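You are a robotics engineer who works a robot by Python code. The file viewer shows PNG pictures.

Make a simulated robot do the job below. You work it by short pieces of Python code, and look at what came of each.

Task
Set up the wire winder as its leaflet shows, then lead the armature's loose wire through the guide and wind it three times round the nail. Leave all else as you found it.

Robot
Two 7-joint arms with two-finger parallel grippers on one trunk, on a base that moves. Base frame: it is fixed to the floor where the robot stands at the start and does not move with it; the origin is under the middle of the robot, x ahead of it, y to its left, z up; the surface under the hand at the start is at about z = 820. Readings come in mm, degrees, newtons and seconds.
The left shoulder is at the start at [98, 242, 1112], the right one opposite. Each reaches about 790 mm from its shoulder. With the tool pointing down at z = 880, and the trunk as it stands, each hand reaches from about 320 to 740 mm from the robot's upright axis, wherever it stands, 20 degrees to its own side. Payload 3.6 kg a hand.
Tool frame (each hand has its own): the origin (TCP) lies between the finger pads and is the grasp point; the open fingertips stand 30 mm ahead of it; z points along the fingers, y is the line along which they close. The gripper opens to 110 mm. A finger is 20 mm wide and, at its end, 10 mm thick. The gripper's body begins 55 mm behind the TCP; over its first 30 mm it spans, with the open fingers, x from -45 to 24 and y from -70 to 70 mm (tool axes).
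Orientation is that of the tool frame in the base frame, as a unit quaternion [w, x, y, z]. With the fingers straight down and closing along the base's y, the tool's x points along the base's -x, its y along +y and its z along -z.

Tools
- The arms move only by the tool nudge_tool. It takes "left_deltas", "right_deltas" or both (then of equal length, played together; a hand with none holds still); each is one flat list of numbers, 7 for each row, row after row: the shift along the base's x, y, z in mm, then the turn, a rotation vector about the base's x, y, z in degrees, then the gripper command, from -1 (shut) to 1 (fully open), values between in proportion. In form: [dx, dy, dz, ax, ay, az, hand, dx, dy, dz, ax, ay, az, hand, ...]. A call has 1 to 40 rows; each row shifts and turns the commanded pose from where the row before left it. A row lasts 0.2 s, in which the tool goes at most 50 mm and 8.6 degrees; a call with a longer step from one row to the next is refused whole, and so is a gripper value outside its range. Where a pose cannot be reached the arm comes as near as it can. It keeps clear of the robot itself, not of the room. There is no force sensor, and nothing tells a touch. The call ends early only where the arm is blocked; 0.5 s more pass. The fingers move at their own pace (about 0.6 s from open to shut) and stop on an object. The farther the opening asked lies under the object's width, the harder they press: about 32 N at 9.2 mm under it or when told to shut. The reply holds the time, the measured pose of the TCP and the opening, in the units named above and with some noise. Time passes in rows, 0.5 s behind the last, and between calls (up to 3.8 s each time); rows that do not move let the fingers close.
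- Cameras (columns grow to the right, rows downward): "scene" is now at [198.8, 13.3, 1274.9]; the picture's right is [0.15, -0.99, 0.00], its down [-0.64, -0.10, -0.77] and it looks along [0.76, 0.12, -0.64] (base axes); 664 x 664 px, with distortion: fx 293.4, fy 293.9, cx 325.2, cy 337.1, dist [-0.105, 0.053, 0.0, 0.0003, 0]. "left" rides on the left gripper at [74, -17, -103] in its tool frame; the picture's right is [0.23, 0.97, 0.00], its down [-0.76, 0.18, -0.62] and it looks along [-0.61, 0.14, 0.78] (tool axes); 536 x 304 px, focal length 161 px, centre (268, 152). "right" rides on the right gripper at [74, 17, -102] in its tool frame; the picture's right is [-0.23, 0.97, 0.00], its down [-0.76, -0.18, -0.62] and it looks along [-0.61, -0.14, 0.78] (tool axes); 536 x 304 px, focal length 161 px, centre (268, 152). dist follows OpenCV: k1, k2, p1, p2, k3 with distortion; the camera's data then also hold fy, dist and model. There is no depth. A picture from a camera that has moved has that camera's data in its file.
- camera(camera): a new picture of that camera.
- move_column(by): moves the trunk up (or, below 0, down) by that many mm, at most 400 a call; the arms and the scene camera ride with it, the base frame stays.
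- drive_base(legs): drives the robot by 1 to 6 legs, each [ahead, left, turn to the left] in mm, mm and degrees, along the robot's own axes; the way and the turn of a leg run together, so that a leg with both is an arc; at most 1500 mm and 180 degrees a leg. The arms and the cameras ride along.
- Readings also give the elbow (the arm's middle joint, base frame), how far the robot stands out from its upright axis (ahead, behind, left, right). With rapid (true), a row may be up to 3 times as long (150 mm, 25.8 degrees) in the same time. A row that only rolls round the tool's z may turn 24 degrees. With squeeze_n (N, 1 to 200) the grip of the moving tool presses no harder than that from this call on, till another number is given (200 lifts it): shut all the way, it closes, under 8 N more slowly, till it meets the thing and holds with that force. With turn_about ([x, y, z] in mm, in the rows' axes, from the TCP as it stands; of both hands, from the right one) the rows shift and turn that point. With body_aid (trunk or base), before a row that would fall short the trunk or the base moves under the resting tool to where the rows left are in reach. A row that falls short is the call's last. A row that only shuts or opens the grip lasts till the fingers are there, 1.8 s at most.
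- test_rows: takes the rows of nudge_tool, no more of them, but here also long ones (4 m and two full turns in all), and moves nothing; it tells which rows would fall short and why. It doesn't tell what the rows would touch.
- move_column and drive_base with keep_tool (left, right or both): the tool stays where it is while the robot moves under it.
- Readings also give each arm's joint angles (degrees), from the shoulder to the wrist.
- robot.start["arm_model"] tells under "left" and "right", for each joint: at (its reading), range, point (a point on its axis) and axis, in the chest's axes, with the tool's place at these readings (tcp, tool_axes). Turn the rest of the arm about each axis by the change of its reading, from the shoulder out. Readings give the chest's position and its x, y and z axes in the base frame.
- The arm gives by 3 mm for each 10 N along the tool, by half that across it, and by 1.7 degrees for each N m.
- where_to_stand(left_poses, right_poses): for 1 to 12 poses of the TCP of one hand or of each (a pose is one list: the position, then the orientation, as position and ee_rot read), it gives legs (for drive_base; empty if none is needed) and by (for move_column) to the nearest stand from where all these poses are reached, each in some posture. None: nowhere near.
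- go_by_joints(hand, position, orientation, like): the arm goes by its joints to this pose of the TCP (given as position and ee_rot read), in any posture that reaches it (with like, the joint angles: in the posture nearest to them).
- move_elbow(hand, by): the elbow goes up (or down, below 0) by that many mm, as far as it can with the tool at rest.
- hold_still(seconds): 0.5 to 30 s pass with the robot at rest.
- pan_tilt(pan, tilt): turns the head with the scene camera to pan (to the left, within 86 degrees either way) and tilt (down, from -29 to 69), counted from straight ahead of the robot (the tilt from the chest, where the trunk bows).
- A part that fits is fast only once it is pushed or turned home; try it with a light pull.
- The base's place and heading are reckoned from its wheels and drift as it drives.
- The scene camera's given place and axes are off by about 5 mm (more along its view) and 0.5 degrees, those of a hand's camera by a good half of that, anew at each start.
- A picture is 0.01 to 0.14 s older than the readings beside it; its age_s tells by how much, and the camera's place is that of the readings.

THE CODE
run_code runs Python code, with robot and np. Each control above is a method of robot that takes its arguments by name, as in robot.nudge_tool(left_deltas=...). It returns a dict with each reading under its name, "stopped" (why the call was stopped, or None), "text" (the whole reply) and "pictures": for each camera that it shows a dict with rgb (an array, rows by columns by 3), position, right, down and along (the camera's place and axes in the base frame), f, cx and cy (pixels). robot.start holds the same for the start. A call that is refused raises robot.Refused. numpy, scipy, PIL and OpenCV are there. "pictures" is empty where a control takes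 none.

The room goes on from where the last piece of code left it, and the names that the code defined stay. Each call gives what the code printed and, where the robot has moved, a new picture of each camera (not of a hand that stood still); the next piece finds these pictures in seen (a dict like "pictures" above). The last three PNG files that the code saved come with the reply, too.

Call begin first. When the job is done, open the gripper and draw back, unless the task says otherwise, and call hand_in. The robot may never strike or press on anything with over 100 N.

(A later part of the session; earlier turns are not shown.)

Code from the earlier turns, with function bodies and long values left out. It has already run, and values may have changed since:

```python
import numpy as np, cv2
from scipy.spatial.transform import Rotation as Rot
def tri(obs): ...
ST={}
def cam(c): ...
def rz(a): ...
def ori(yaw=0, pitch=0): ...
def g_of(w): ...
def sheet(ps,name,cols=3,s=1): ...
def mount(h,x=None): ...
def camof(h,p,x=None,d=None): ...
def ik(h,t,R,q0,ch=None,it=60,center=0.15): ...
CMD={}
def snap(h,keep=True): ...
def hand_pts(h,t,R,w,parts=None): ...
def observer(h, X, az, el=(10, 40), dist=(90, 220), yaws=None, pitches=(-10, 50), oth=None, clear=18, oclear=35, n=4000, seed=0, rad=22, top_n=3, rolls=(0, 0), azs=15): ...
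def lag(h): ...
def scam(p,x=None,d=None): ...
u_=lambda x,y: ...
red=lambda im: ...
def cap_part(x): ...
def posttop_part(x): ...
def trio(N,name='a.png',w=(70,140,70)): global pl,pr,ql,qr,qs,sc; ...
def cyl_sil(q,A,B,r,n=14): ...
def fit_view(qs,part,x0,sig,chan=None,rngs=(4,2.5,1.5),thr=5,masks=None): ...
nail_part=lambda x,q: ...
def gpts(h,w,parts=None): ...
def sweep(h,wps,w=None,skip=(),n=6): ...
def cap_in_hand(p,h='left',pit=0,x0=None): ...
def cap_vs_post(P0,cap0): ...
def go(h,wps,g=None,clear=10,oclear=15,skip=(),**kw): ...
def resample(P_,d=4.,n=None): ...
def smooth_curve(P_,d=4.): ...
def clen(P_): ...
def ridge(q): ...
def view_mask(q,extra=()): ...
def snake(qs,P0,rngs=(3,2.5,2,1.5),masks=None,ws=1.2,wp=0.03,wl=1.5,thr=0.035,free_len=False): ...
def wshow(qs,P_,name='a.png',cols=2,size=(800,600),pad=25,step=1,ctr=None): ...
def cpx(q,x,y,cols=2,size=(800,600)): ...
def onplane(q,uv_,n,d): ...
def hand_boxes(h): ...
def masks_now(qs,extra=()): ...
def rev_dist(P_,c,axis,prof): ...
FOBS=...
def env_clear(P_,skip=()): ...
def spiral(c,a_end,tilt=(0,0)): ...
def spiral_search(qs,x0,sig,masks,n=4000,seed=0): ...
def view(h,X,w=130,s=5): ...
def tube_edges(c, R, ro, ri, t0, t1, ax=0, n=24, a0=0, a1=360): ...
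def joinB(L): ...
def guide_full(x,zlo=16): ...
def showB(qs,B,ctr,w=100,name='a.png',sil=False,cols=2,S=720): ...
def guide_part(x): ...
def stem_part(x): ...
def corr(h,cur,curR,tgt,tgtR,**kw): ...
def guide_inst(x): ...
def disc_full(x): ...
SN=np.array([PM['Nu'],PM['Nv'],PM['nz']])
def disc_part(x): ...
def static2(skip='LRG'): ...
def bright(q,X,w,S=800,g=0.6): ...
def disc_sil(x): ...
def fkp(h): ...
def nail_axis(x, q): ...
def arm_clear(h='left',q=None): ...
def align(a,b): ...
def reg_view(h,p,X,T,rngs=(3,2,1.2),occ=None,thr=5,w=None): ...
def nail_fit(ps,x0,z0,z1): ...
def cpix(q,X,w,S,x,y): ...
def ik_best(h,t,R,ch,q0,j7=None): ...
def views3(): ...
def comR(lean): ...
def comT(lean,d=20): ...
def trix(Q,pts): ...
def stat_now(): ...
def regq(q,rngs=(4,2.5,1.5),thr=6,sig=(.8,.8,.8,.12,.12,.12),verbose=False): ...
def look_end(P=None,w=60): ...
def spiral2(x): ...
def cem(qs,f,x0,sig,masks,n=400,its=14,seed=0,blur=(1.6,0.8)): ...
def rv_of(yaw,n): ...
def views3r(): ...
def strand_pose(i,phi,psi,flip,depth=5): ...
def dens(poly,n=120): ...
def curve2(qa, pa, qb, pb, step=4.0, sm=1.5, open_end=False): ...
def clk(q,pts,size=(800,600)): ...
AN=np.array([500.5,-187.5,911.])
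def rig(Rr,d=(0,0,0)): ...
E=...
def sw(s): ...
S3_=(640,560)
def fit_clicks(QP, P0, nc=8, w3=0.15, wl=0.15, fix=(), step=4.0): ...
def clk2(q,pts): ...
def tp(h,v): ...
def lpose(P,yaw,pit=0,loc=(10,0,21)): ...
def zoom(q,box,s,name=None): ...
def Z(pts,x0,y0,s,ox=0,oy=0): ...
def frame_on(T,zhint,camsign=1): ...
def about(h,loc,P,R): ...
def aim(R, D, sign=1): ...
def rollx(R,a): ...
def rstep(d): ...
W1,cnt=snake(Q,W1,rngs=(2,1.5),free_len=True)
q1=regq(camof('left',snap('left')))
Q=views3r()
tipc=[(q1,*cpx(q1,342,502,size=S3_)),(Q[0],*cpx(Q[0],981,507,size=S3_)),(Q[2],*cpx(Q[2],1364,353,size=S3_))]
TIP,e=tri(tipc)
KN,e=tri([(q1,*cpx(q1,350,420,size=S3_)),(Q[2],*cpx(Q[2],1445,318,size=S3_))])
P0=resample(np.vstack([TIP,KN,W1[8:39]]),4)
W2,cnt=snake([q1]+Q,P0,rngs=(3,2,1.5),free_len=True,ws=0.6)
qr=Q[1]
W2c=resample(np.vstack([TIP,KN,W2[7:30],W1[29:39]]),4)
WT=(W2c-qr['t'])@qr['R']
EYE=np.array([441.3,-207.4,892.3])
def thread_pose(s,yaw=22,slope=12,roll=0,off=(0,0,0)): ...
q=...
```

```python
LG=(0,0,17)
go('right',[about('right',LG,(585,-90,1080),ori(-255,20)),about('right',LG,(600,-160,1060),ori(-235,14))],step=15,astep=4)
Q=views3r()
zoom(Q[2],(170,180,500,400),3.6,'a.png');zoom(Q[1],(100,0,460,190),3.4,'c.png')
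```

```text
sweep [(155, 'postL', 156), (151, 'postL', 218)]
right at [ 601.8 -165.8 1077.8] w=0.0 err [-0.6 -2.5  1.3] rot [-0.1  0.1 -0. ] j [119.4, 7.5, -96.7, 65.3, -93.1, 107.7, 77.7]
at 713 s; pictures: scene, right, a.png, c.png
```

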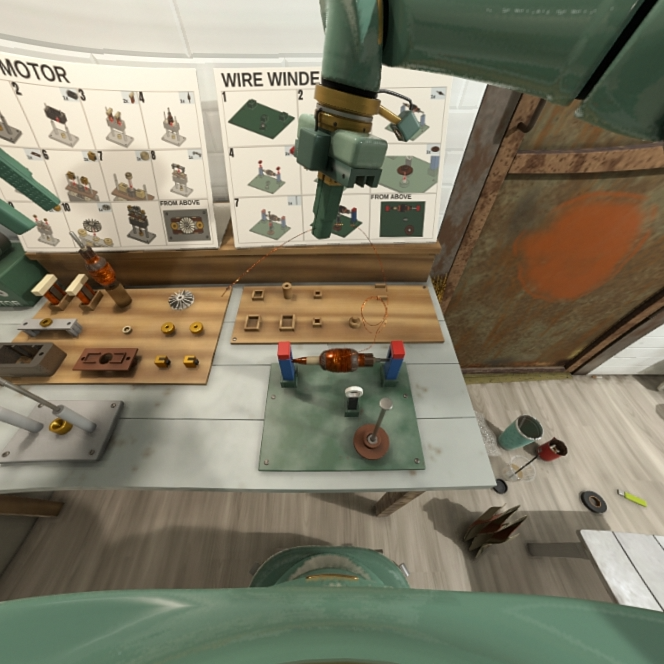

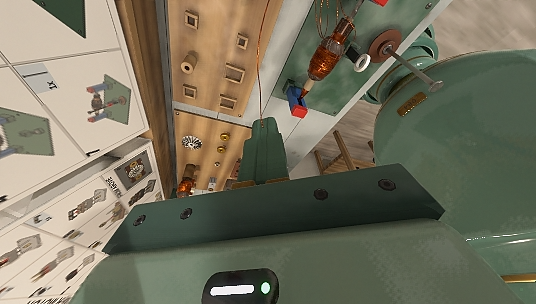

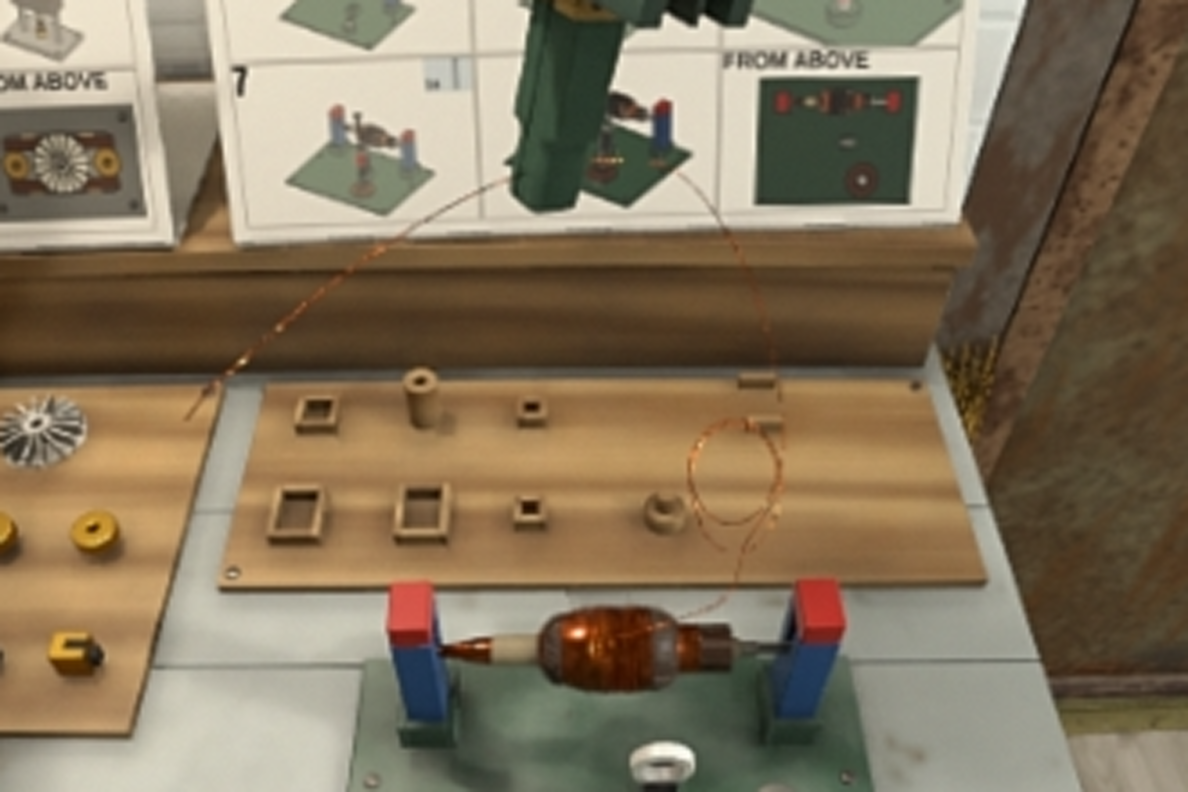

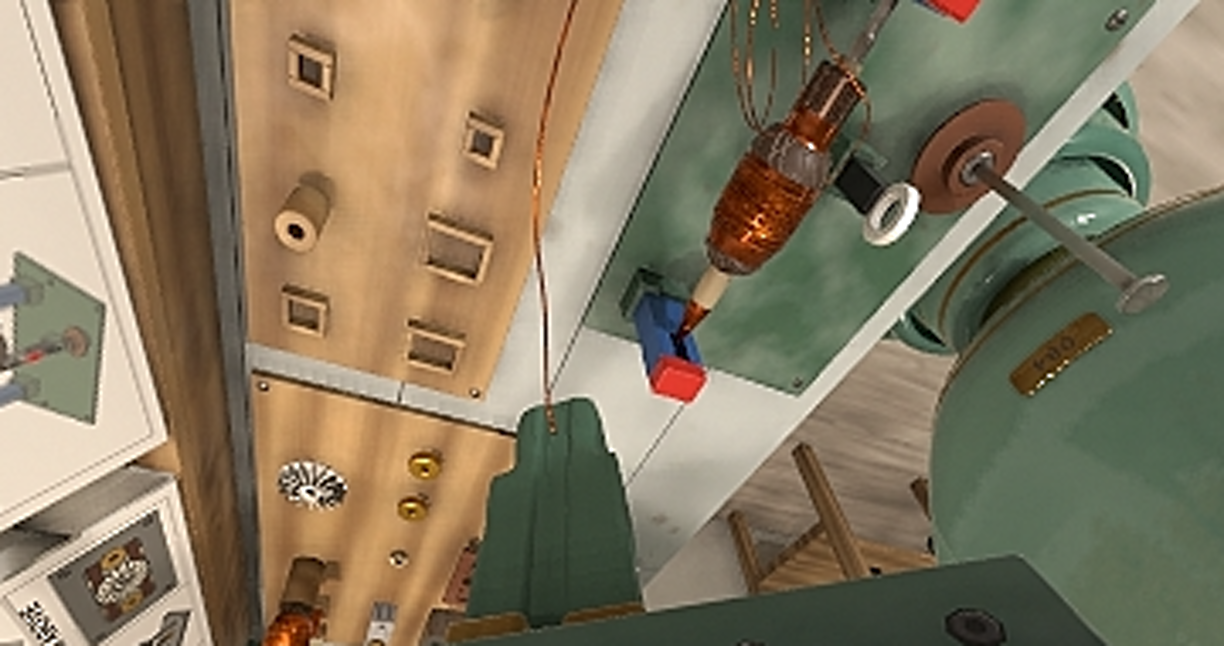

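```python
t,R=thread_pose(-15,roll=0);print(R.round(2));t2,R2=thread_pose(-15,roll=-20);print(t2.round(),R2.round(2))
go('right',[about('right',LG,(615,-220,1055),ori(-215,12)),(t2+[10,-10,100],R2)],step=15,astep=4)
Q=views3r()
zoom(Q[2],(230,200,540,420),3.8,'a.png');zoom(Q[1],(100,0,460,190),3.4,'c.png')
```

```text
[[ 0.79 -0.61 -0.11]
 [-0.59 -0.79  0.15]
 [-0.18 -0.06 -0.98]]
[ 600. -286.  953.] [[ 0.72 -0.65 -0.23]
 [-0.69 -0.71 -0.14]
 [-0.07  0.26 -0.96]]
sweep [(155, 'postR', 269), (129, 'postR', 312)]
right at [ 606.5 -298.  1052.8] w=0.0 err [-3.1 -2.4  0.1] rot [-0.2  0.2  0.1] j [125.4, 13.7, -114.5, 67.8, -99.4, 122.7, 47.3]
at 716 s; pictures: scene, right, a.png, c.png
```

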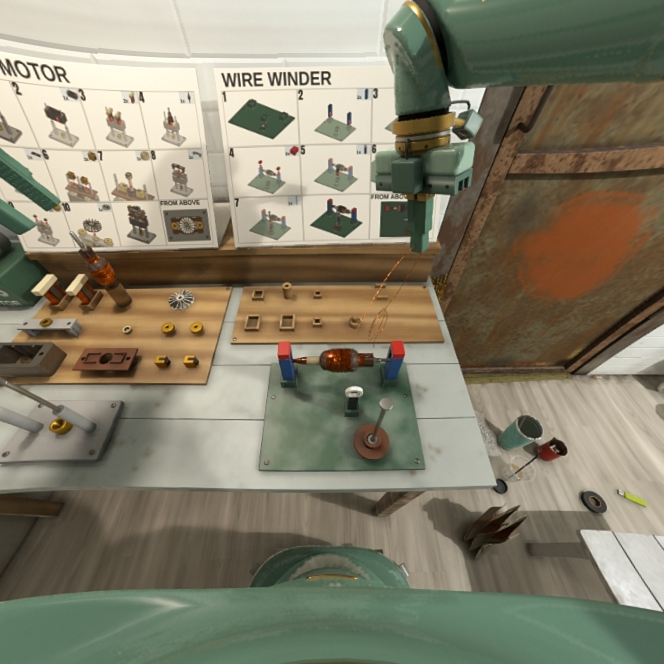

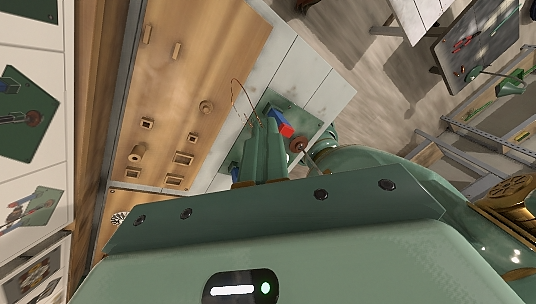

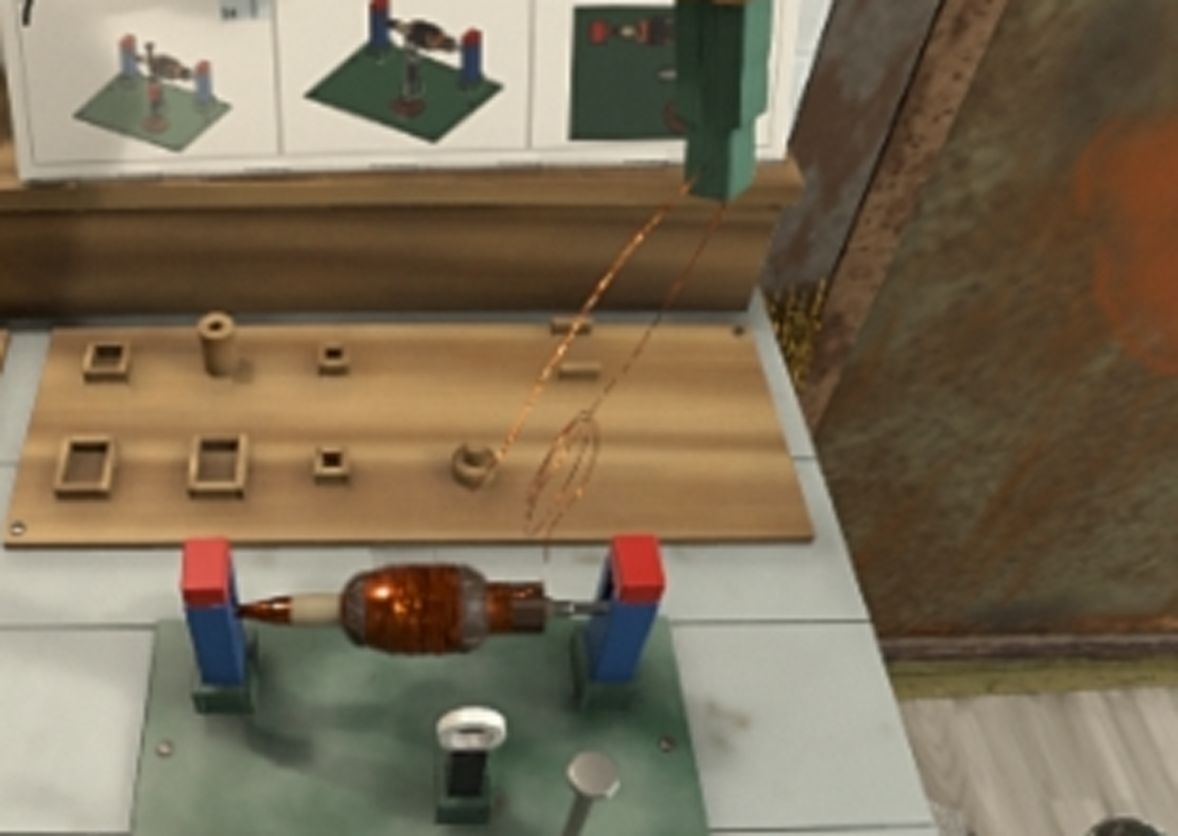

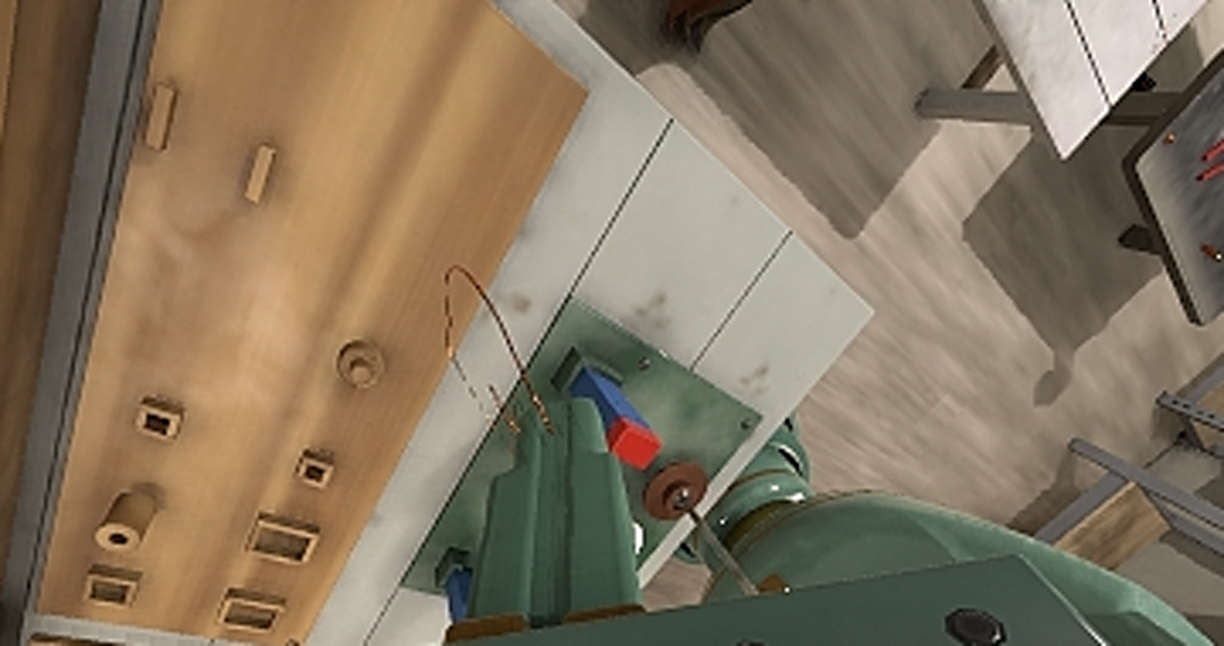

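```python
o1=observer('left',(550,-260,975),-80,el=(5,30),dist=(170,240),rad=75,pitches=(-10,60),rolls=(-35,35),n=20000,clear=30)
o2=observer('left',(520,-240,960),-40,el=(10,35),dist=(170,240),rad=75,pitches=(-10,60),rolls=(-35,35),n=20000,clear=30)
print(ST['left_joint angles'])
```

```text
1.41 [ 427. -181. 1030.] [224.  55.  14.] [439.  90.] env 61 nailh oth 116 [104.  37. -94. 116. -58.  57.  96.]
1.4 [ 432. -152.  976.] [205.   0.  14.] [444.  94.] env 55 ring oth 144 [ 118.   25. -102.  128. -111.   78.  107.]
1.37 [ 442. -156. 1010.] [208.  23.   9.] [436.  98.] env 64 nailh oth 110 [114.  28. -96. 113. -84.  81.  87.]
1.4 [ 389. -239. 1053.] [281.  55. -16.] [444.  95.] env 64 nailh oth 133 [ 137.   23. -121.  132.  -13.    4.  127.]
1.33 [ 381. -228. 1036.] [265.  44.  -8.] [438. 106.] env 44 nailh oth 134 [ 138.   20. -119.  128.  -44.   21.  145.]
1.31 [ 365. -270. 1029.] [267.  26.   3.] [442.  87.] env 49 nailh oth 141 [  86.    2.  -67.  123. -142.  116.  164.]
[142.8, 65.2, -111.0, 94.5, -91.0, 114.2, -91.2]
at 716 s; pictures: none, as the robot has not moved
```

```python
t,R,a=o1[1]
go('left',[((480,20,1110),ori(150,0)),(t+[40,60,40],rz(15)@R)])
qa=regq(camof('left',snap('left')));print(arm_clear())
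go('left',[(t+[-10,10,10],R)])
qb=regq(camof('left',snap('left')));print(arm_clear())
qs_=regq(scam(cam('scene')),sig=(2,2,2,.3,.3,.3))
sheet([zoom(qa,(236,0,536,200),4),zoom(qb,(236,0,536,200),4)],'a.png',1)
```

```text
sweep [(97, 'kit2c', 199), (64, 'postL', 155)]
left at [ 472.1  -93.1 1018.2] w=39.9 err [ 0.5 -0.6  2.2] rot [-0.3 -0.2 -0.3] j [119.3, 36.6, -97.7, 127.0, -110.6, 86.3, 105.5]
(171, array([ 408.,  231., 1226.]))
sweep [(58, 'nailh', 152)]
left at [ 425.3 -143.2  987.8] w=39.9 err [ 3.7 -0.7  1.8] rot [-0.1 -0.1  0. ] j [115.1, 27.2, -97.7, 130.4, -113.8, 82.6, 105.6]
(165, array([ 435.,  185., 1213.]))
at 721 s; pictures: scene, left, a.png
```

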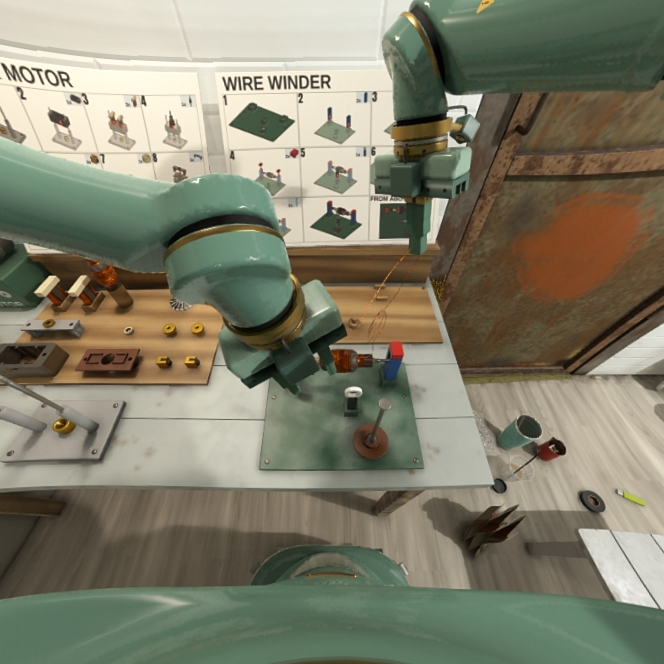

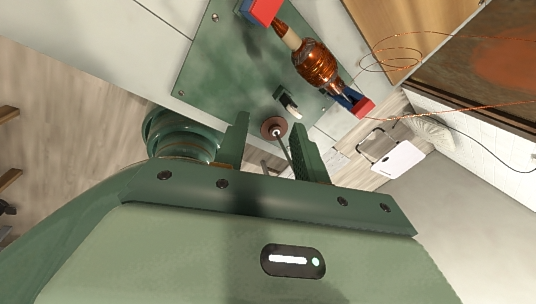

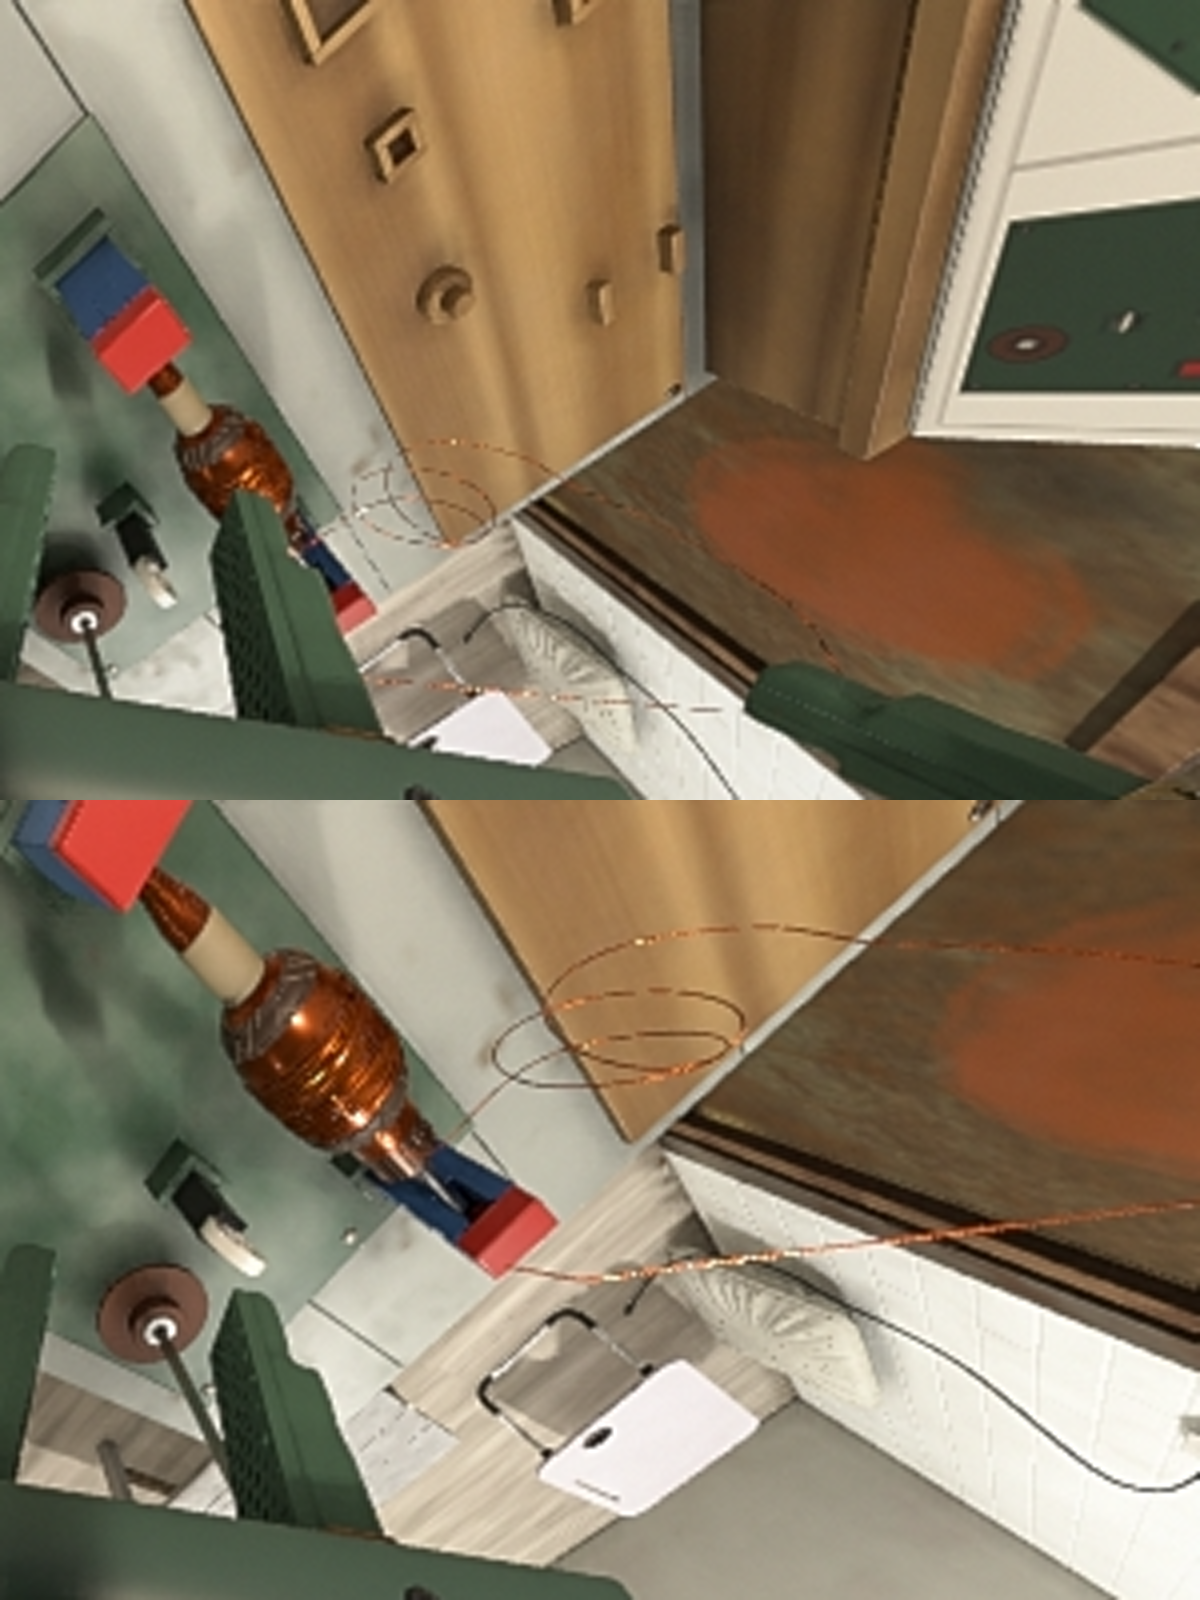

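```python
ca=Z([(840,672),(790,605),(720,555),(640,515),(570,480),(510,452),(455,441),(410,448),(387,475),(395,515),(430,543),(470,543),(493,520),(480,490),(440,472),(390,470),(355,490),(360,520),(400,540),(450,545),(470,530),(440,507),(390,503),(350,520),(315,540)],236,0,4)
cb=Z([(1195,965),(1080,955),(950,947),(860,940),(770,927),(700,930),(640,942),(580,968),(550,1000),(560,1035),(610,1065),(680,1070),(725,1060),(745,1025),(715,997),(650,990),(570,1000),(510,1030),(495,1060),(530,1085),(610,1085),(690,1070),(730,1052),(700,1035),(640,1033),(570,1050),(510,1082),(455,1135)],236,0,4,0,800)
Wb=curve2(qa,ca[::-1],qb,cb[::-1],open_end=True);print(Wb[::4].round(0),clen(Wb))
wshow([qa,qb,qs_],Wb,cols=3,size=S3_)
```

```text
match cost 0.85 (102, 119)
[[ 514. -238.  903.]
 [ 530. -241.  902.]
 [ 543. -249.  898.]
 [ 556. -256.  901.]
 [ 561. -254.  916.]
 [ 561. -253.  931.]
 [ 550. -245.  939.]
 [ 539. -236.  936.]
 [ 532. -232.  923.]
 [ 534. -235.  907.]
 [ 539. -240.  894.]
 [ 550. -244.  885.]
 [ 564. -250.  889.]
 [ 575. -260.  894.]
 [ 580. -263.  908.]
 [ 576. -260.  923.]
 [ 569. -253.  936.]
 [ 556. -248.  942.]
 [ 546. -236.  944.]
 [ 540. -225.  934.]
 [ 544. -222.  920.]
 [ 551. -228.  908.]
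 [ 559. -236.  896.]
 [ 566. -245.  885.]
 [ 576. -254.  877.]
 [ 589. -261.  879.]
 [ 599. -267.  890.]
 [ 607. -275.  901.]
 [ 614. -285.  911.]
 [ 620. -294.  923.]
 [ 624. -300.  937.]
 [ 630. -307.  950.]
 [ 635. -313.  964.]] 512.6830789155713
at 721 s; pictures: a.png
```

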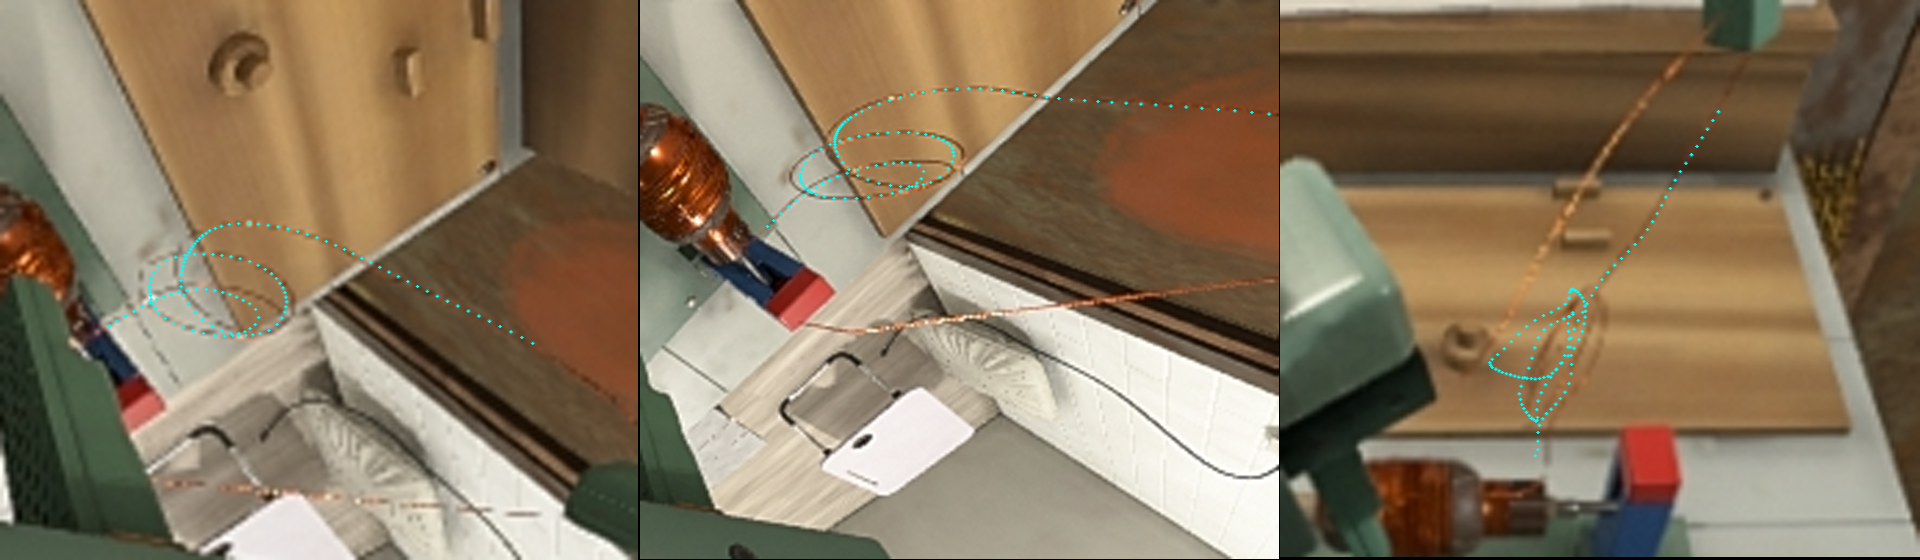

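```python
t0,R0=CMD['right'];CT=(np.array([555,-248,910.])-t0)@R0;print(CT.round())
for roll in (30,45,60):
  q=np.array(ST['right_joint angles'],float)
  for s in (-15,0,30,45,55):
    t,R=thread_pose(s,yaw=21,roll=roll);q,err,mar,elb=ik('right',t,R,q);Ww=t+WT@R.T;c=t+R@CT
    ec=env_clear(hand_pts('right',t,R,0));ec2=env_clear(hand_pts('right',t,R,20))
    print(roll,s,t.round(),R[:,2].round(2),q.round(),round(err,1),round(mar),round(ec[0]),ec[1],round(ec2[0]),'w-arm',FOBS['arm'](Ww).min().round(1),'tip',Ww[0].round(),'coil',c.round(),np.linalg.norm(c-AN).round())
```

```text
[-62. -36. 143.]
30 -15 [ 600. -296.  935.] [ 0.02  0.59 -0.81] [ 91.  43. -87.  94. -92.  71.  50.] 0.0 50 69 postR 66 w-arm 13.0 tip [ 453. -215.  898.] coil [ 564. -163.  854.] 89.0
30 0 [ 588. -289.  929.] [ 0.02  0.59 -0.81] [ 90.  44. -86.  97. -94.  70.  54.] 0.0 47 56 postR 53 w-arm 10.1 tip [ 441. -207.  892.] coil [ 552. -155.  848.] 87.0
30 30 [ 564. -273.  923.] [ 0.02  0.58 -0.82] [ 89.  44. -86. 103. -98.  67.  60.] 0.0 41 32 postR 27 w-arm 6.1 tip [ 417. -195.  882.] coil [ 527. -142.  840.] 89.0
30 45 [ 552. -264.  922.] [ 0.02  0.56 -0.83] [  89.   44.  -87.  106. -100.   67.   61.] 0.0 38 20 postR 16 w-arm 6.1 tip [ 402. -192.  877.] coil [ 512. -135.  836.] 92.0
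30 55 [ 543. -259.  922.] [ 0.02  0.55 -0.83] [  89.   44.  -87.  108. -103.   67.   63.] 0.0 36 11 postR 7 w-arm 6.4 tip [ 393. -190.  873.] coil [ 503. -132.  834.] 95.0
45 -15 [ 601. -297.  928.] [ 0.05  0.76 -0.65] [ 82.  47. -80.  93. -80.  62.  36.] 0.0 51 67 ledge 65 w-arm 11.5 tip [ 453. -215.  897.] coil [ 563. -150.  877.] 81.0
45 0 [ 590. -289.  924.] [ 0.05  0.76 -0.65] [ 80.  47. -79.  96. -82.  60.  39.] 0.0 48 58 postR 55 w-arm 9.2 tip [ 441. -207.  892.] coil [ 552. -142.  873.] 79.0
45 30 [ 565. -273.  919.] [ 0.05  0.75 -0.65] [ 79.  48. -80. 103. -87.  56.  46.] 0.0 41 33 postR 30 w-arm 6.2 tip [ 417. -194.  883.] coil [ 527. -127.  865.] 80.0
45 45 [ 553. -265.  918.] [ 0.05  0.74 -0.67] [ 79.  48. -80. 106. -90.  56.  48.] 0.0 38 21 postR 18 w-arm 6.1 tip [ 403. -191.  878.] coil [ 512. -121.  861.] 84.0
45 55 [ 543. -260.  919.] [ 0.06  0.74 -0.67] [ 79.  49. -81. 109. -93.  55.  51.] 0.0 35 12 postR 9 w-arm 6.5 tip [ 394. -188.  874.] coil [ 503. -118.  859.] 87.0
60 -15 [ 603. -296.  922.] [ 0.05  0.9  -0.44] [ 72.  47. -72.  89. -66.  59.  15.] 0.0 55 50 ledge 50 w-arm 9.5 tip [ 453. -216.  896.] coil [ 560. -143.  903.] 75.0
60 0 [ 591. -287.  918.] [ 0.05  0.9  -0.44] [ 70.  48. -72.  92. -67.  56.  17.] 0.0 52 58 ledge 58 w-arm 8.0 tip [ 441. -207.  892.] coil [ 549. -134.  899.] 73.0
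60 30 [ 566. -272.  915.] [ 0.06  0.89 -0.45] [ 69.  49. -73.  99. -70.  51.  23.] 0.0 45 36 postR 33 w-arm 6.3 tip [ 417. -193.  884.] coil [ 524. -120.  893.] 74.0
60 45 [ 553. -265.  915.] [ 0.06  0.88 -0.46] [ 68.  50. -73. 103. -73.  49.  25.] 0.0 41 23 postR 21 w-arm 6.2 tip [ 403. -189.  878.] coil [ 508. -113.  889.] 78.0
60 55 [ 544. -261.  916.] [ 0.07  0.88 -0.47] [ 68.  51. -73. 106. -76.  47.  28.] 0.0 38 13 postR 12 w-arm 6.5 tip [ 395. -186.  874.] coil [ 499. -110.  887.] 81.0
at 721 s; pictures: none, as the robot has not moved
```

```python
t1,R1=thread_pose(-15,yaw=21,roll=15);t2,R2=thread_pose(-15,yaw=21,roll=45)
go('right',[(t1+[25,-15,88],R1)],step=10,astep=3.5)
Qa=views3r()
go('right',[(t2+[25,-15,55],R2)],step=10,astep=3.5)
Q=views3r()
sheet([zoom(Qa[0],(236,0,536,170),4),zoom(Q[0],(236,0,536,170),4)],'a.png',1)
zoom(Q[2],(280,230,540,420),4.4,'b.png')
```

```text
sweep [(123, 'postR', 164)]
right at [ 623.4 -310.  1030.5] w=0.0 err [-1.  -1.5  1.2] rot [-0.  -0.  -0.3] j [111.4, 35.8, -95.2, 83.7, -92.3, 92.3, 50.2]
sweep [(92, 'ledge', 190)]
right at [ 626.5 -313.9  985.2] w=0.0 err [ 0.4 -2.2  1.9] rot [-0.   0.3 -0.1] j [90.0, 46.7, -80.7, 88.1, -76.6, 69.7, 32.6]
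at 727 s; pictures: scene, right, a.png, b.png
```

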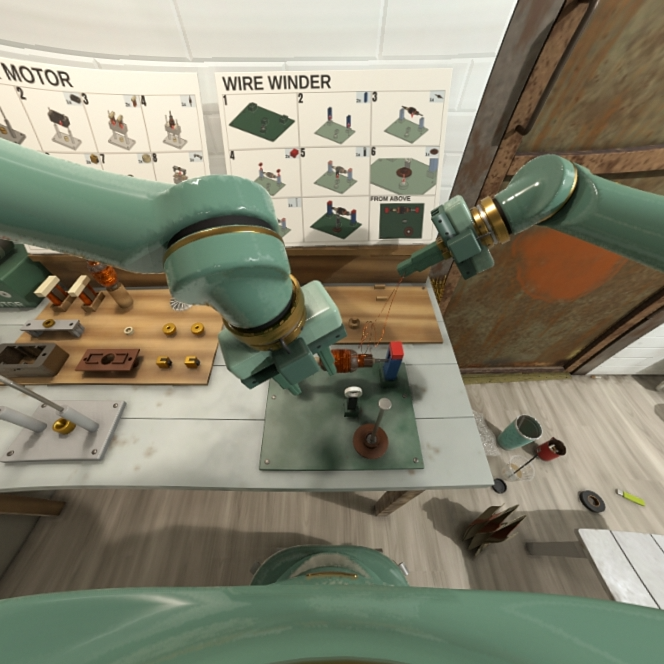

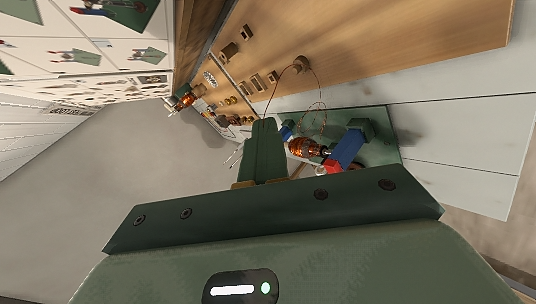

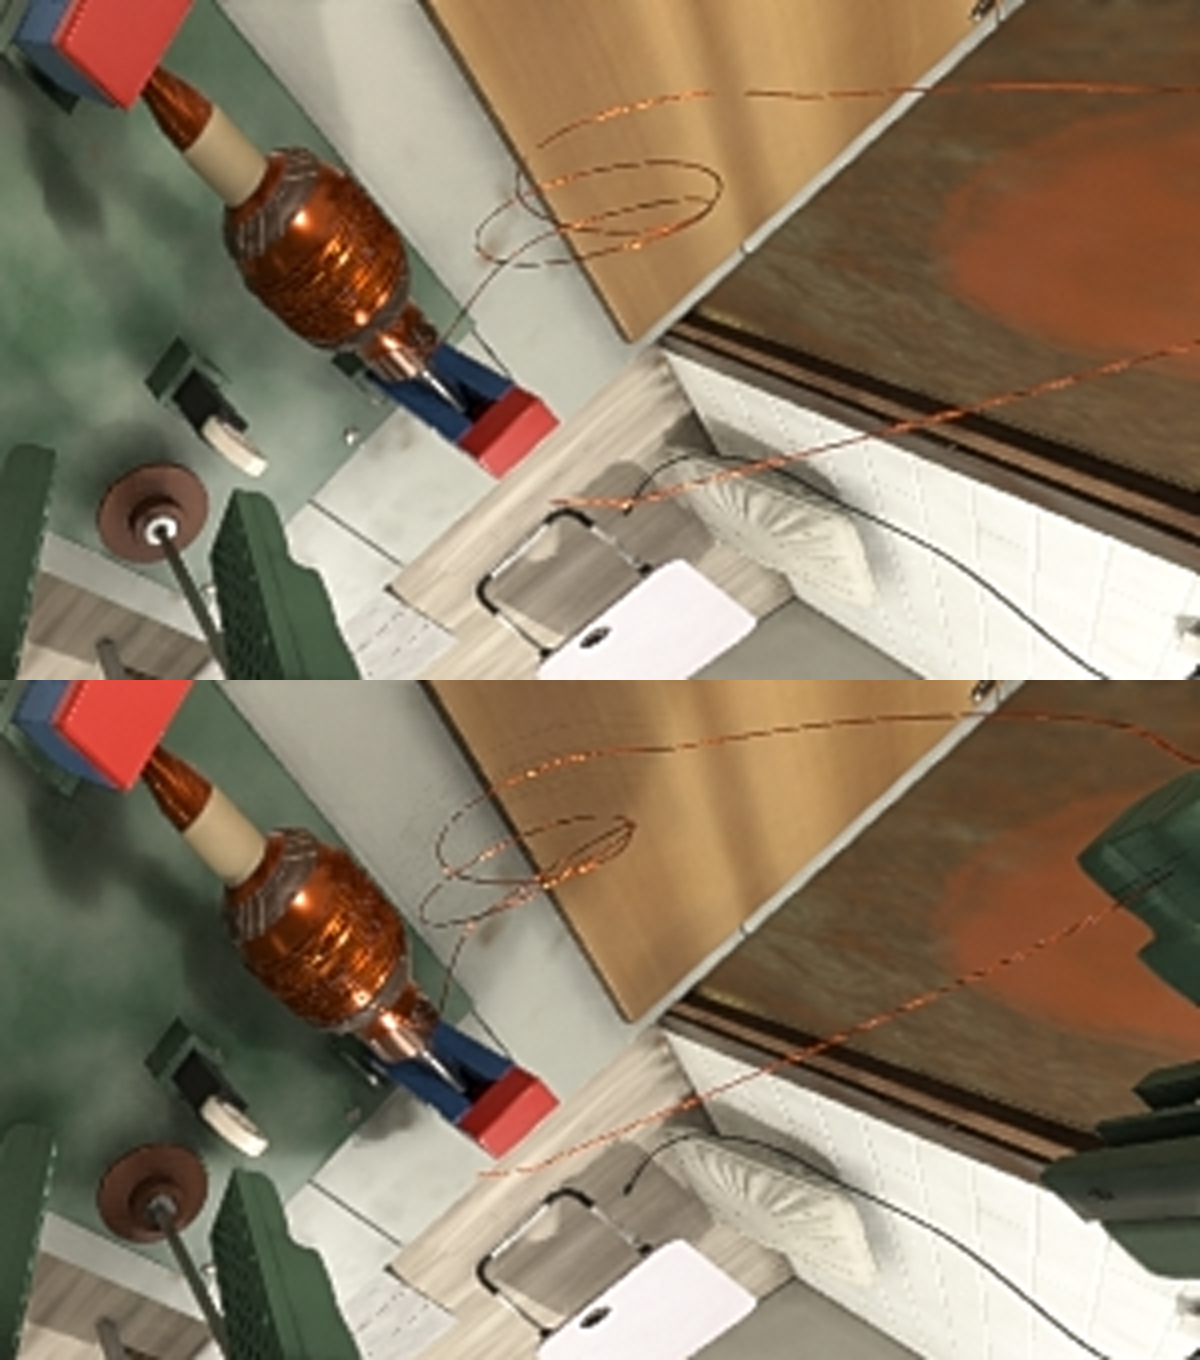

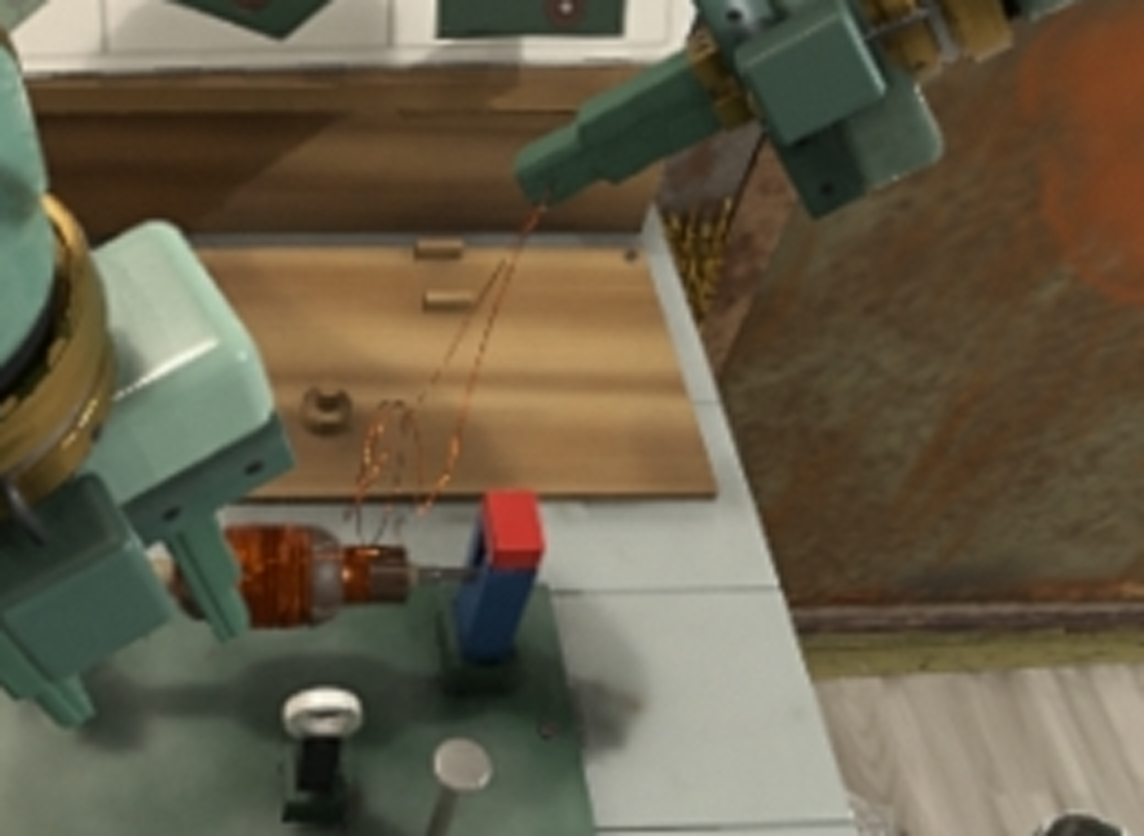

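```python
oth=[CMD['right'],thread_pose(45,yaw=21,roll=45)]
o1=observer('left',EYE+[15,-5,5],-95,el=(12,35),dist=(100,170),rad=32,pitches=(-15,60),rolls=(-40,40),n=30000,clear=22,oth=oth,top_n=5,azs=20)
print(ST['left_joint angles'])
```

```text
2.5 [ 383. -226.  962.] [250.  60. -16.] [427.  68.] env 24 postL oth 66 [ 80.  28. -84. 111. -74.  64. 110.]
2.37 [ 377. -124.  900.] [179.  16.   7.] [463.  69.] env 34 table oth 133 [ 100.   27. -102.  124. -107.   85.   70.]
2.26 [ 374. -112.  921.] [179.  30.  13.] [474.  60.] env 32 postL oth 141 [ 95.  33. -97. 120. -93.  87.  59.]
2.23 [ 384. -117.  902.] [177.  19.   9.] [460.  77.] env 35 table oth 133 [  99.   29. -101.  122. -103.   86.   63.]
2.22 [ 405. -232.  971.] [276.  58. -38.] [407.  73.] env 26 nailh oth 51 [ 80.  27. -83. 107. -69.  64. 117.]
[115.0, 27.2, -97.7, 130.5, -113.9, 82.5, 105.8]
at 727 s; pictures: none, as the robot has not moved
```

```python
t,R,a=o1[1]
go('left',[(t+[0,0,60],R),(t+[0,0,8],R)],g=g_of(30));print(arm_clear())
t2,R2=thread_pose(-15,yaw=21,slope=14,roll=40)
go('right',[(t2+[12,-5,22],R2)],step=8,astep=3.5)
Q=views3r()
Ww=Q[1]['t']+WT@Q[1]['R'].T;print(Ww[0].round(1))
wshow([Q[0],Q[2]],Ww,cols=2,size=(900,700),ctr=np.vstack([Ww[:20],EYE-[20,0,20],(560,-240,860)]))
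```

```text
sweep [(54, 'nailh', 207), (46, 'table', 206)]
left at [ 378.5 -124.9  910. ] w=29.8 err [ 1.7 -1.4  2.2] rot [-0.2  0.2  0.1] j [106.5, 26.0, -105.6, 125.1, -100.5, 79.9, 71.4]
(123, array([ 446.,  180., 1160.]))
sweep [(85, 'postR', 194)]
right at [ 610.9 -304.4  960.2] w=0.0 err [-0.4 -3.4  1.5] rot [-0.   0.1  0. ] j [90.7, 47.2, -83.7, 94.2, -82.9, 65.9, 41.3]
[ 464.2 -222.   921.8]
at 731 s; pictures: scene, right, left, a.png
```

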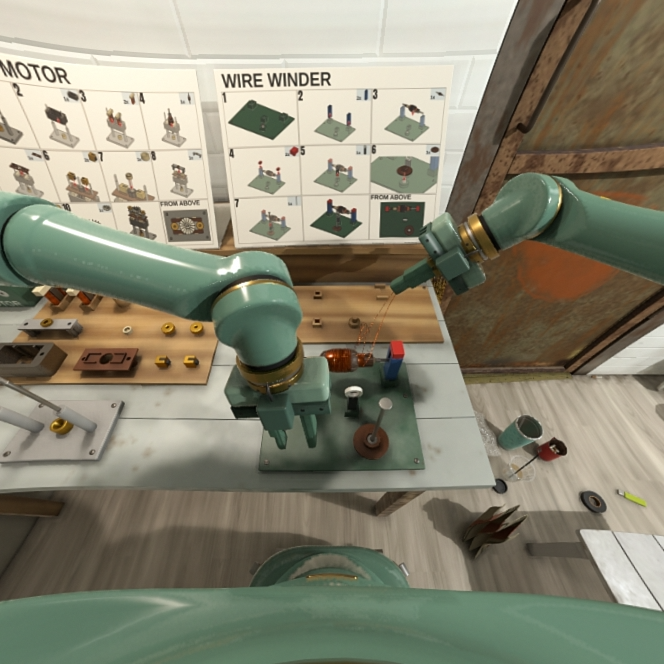

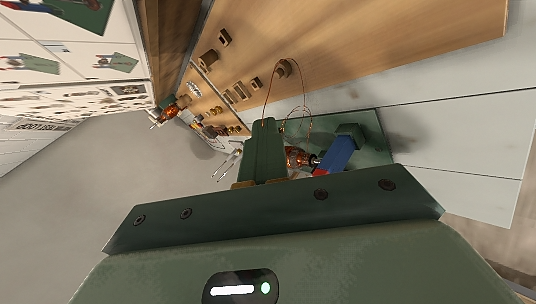

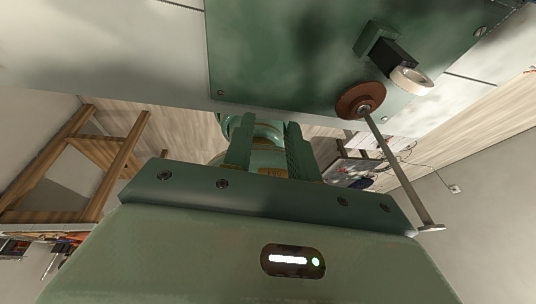

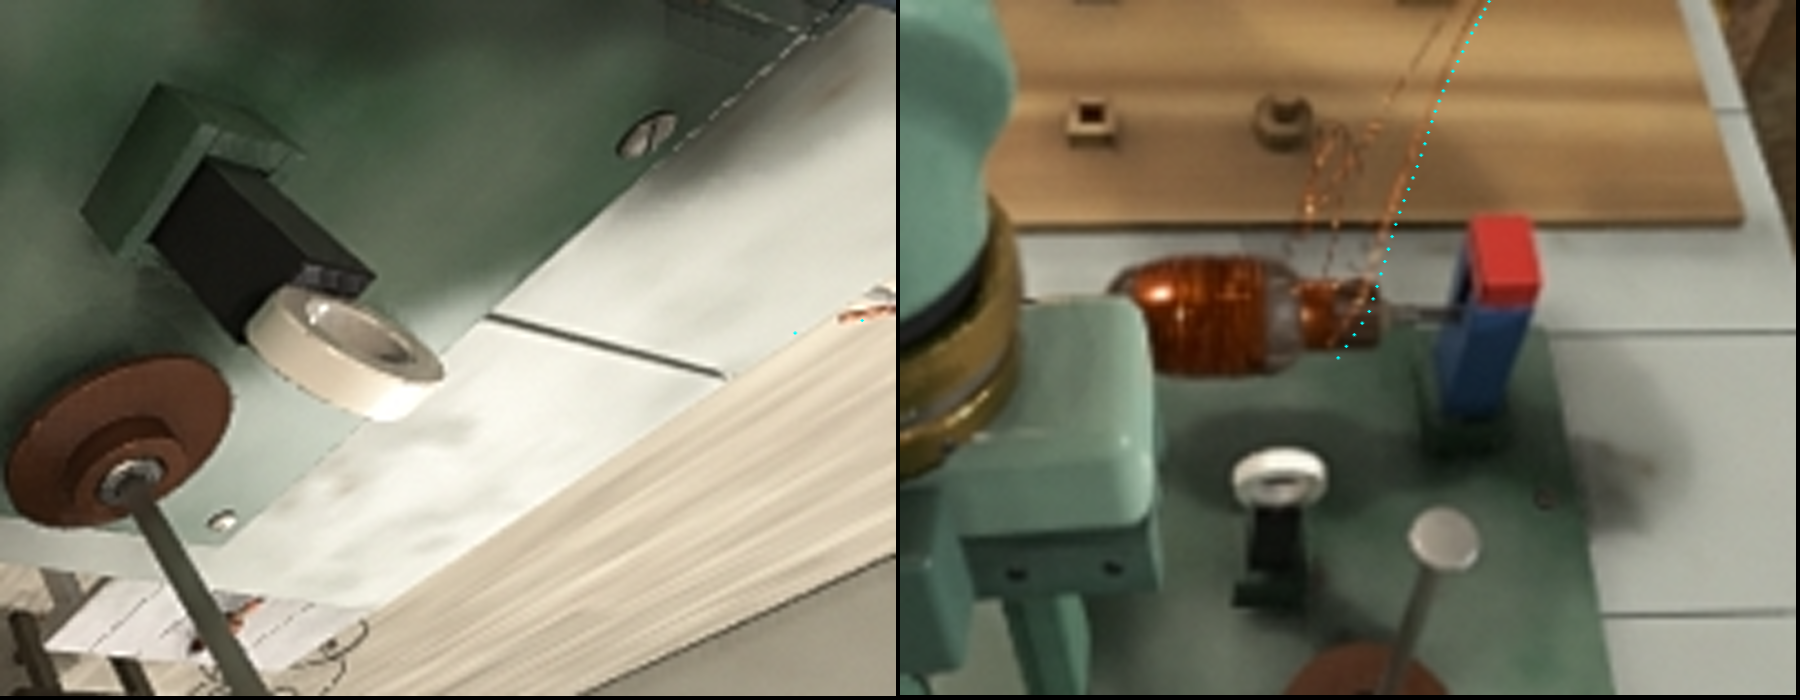

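```python
t,R=CMD['left'];c=t+R@mount('left')[0];Rn=rz(25)@R;tn=c+[-12,0,0]-Rn@mount('left')[0];print(tn)
go('left',[(tn,Rn)],step=12)
Q=views3r()
Ww=Q[1]['t']+WT@Q[1]['R'].T;print(Ww[0].round(1))
wshow([Q[0],Q[2]],Ww,cols=2,size=(900,700),ctr=np.vstack([Ww[:14],EYE]),pad=18)
```

```text
[ 386.31 -162.69  907.76]
sweep [(16, 'nailh', 171)]
left at [ 387.3 -162.5  910.1] w=29.8 err [1.  0.2 2.3] rot [-0.2 -0.2 -0.1] j [103.0, 22.6, -101.7, 123.6, -106.8, 77.1, 101.5]
[ 463.9 -222.2  921.5]
at 732 s; pictures: scene, left, a.png
```

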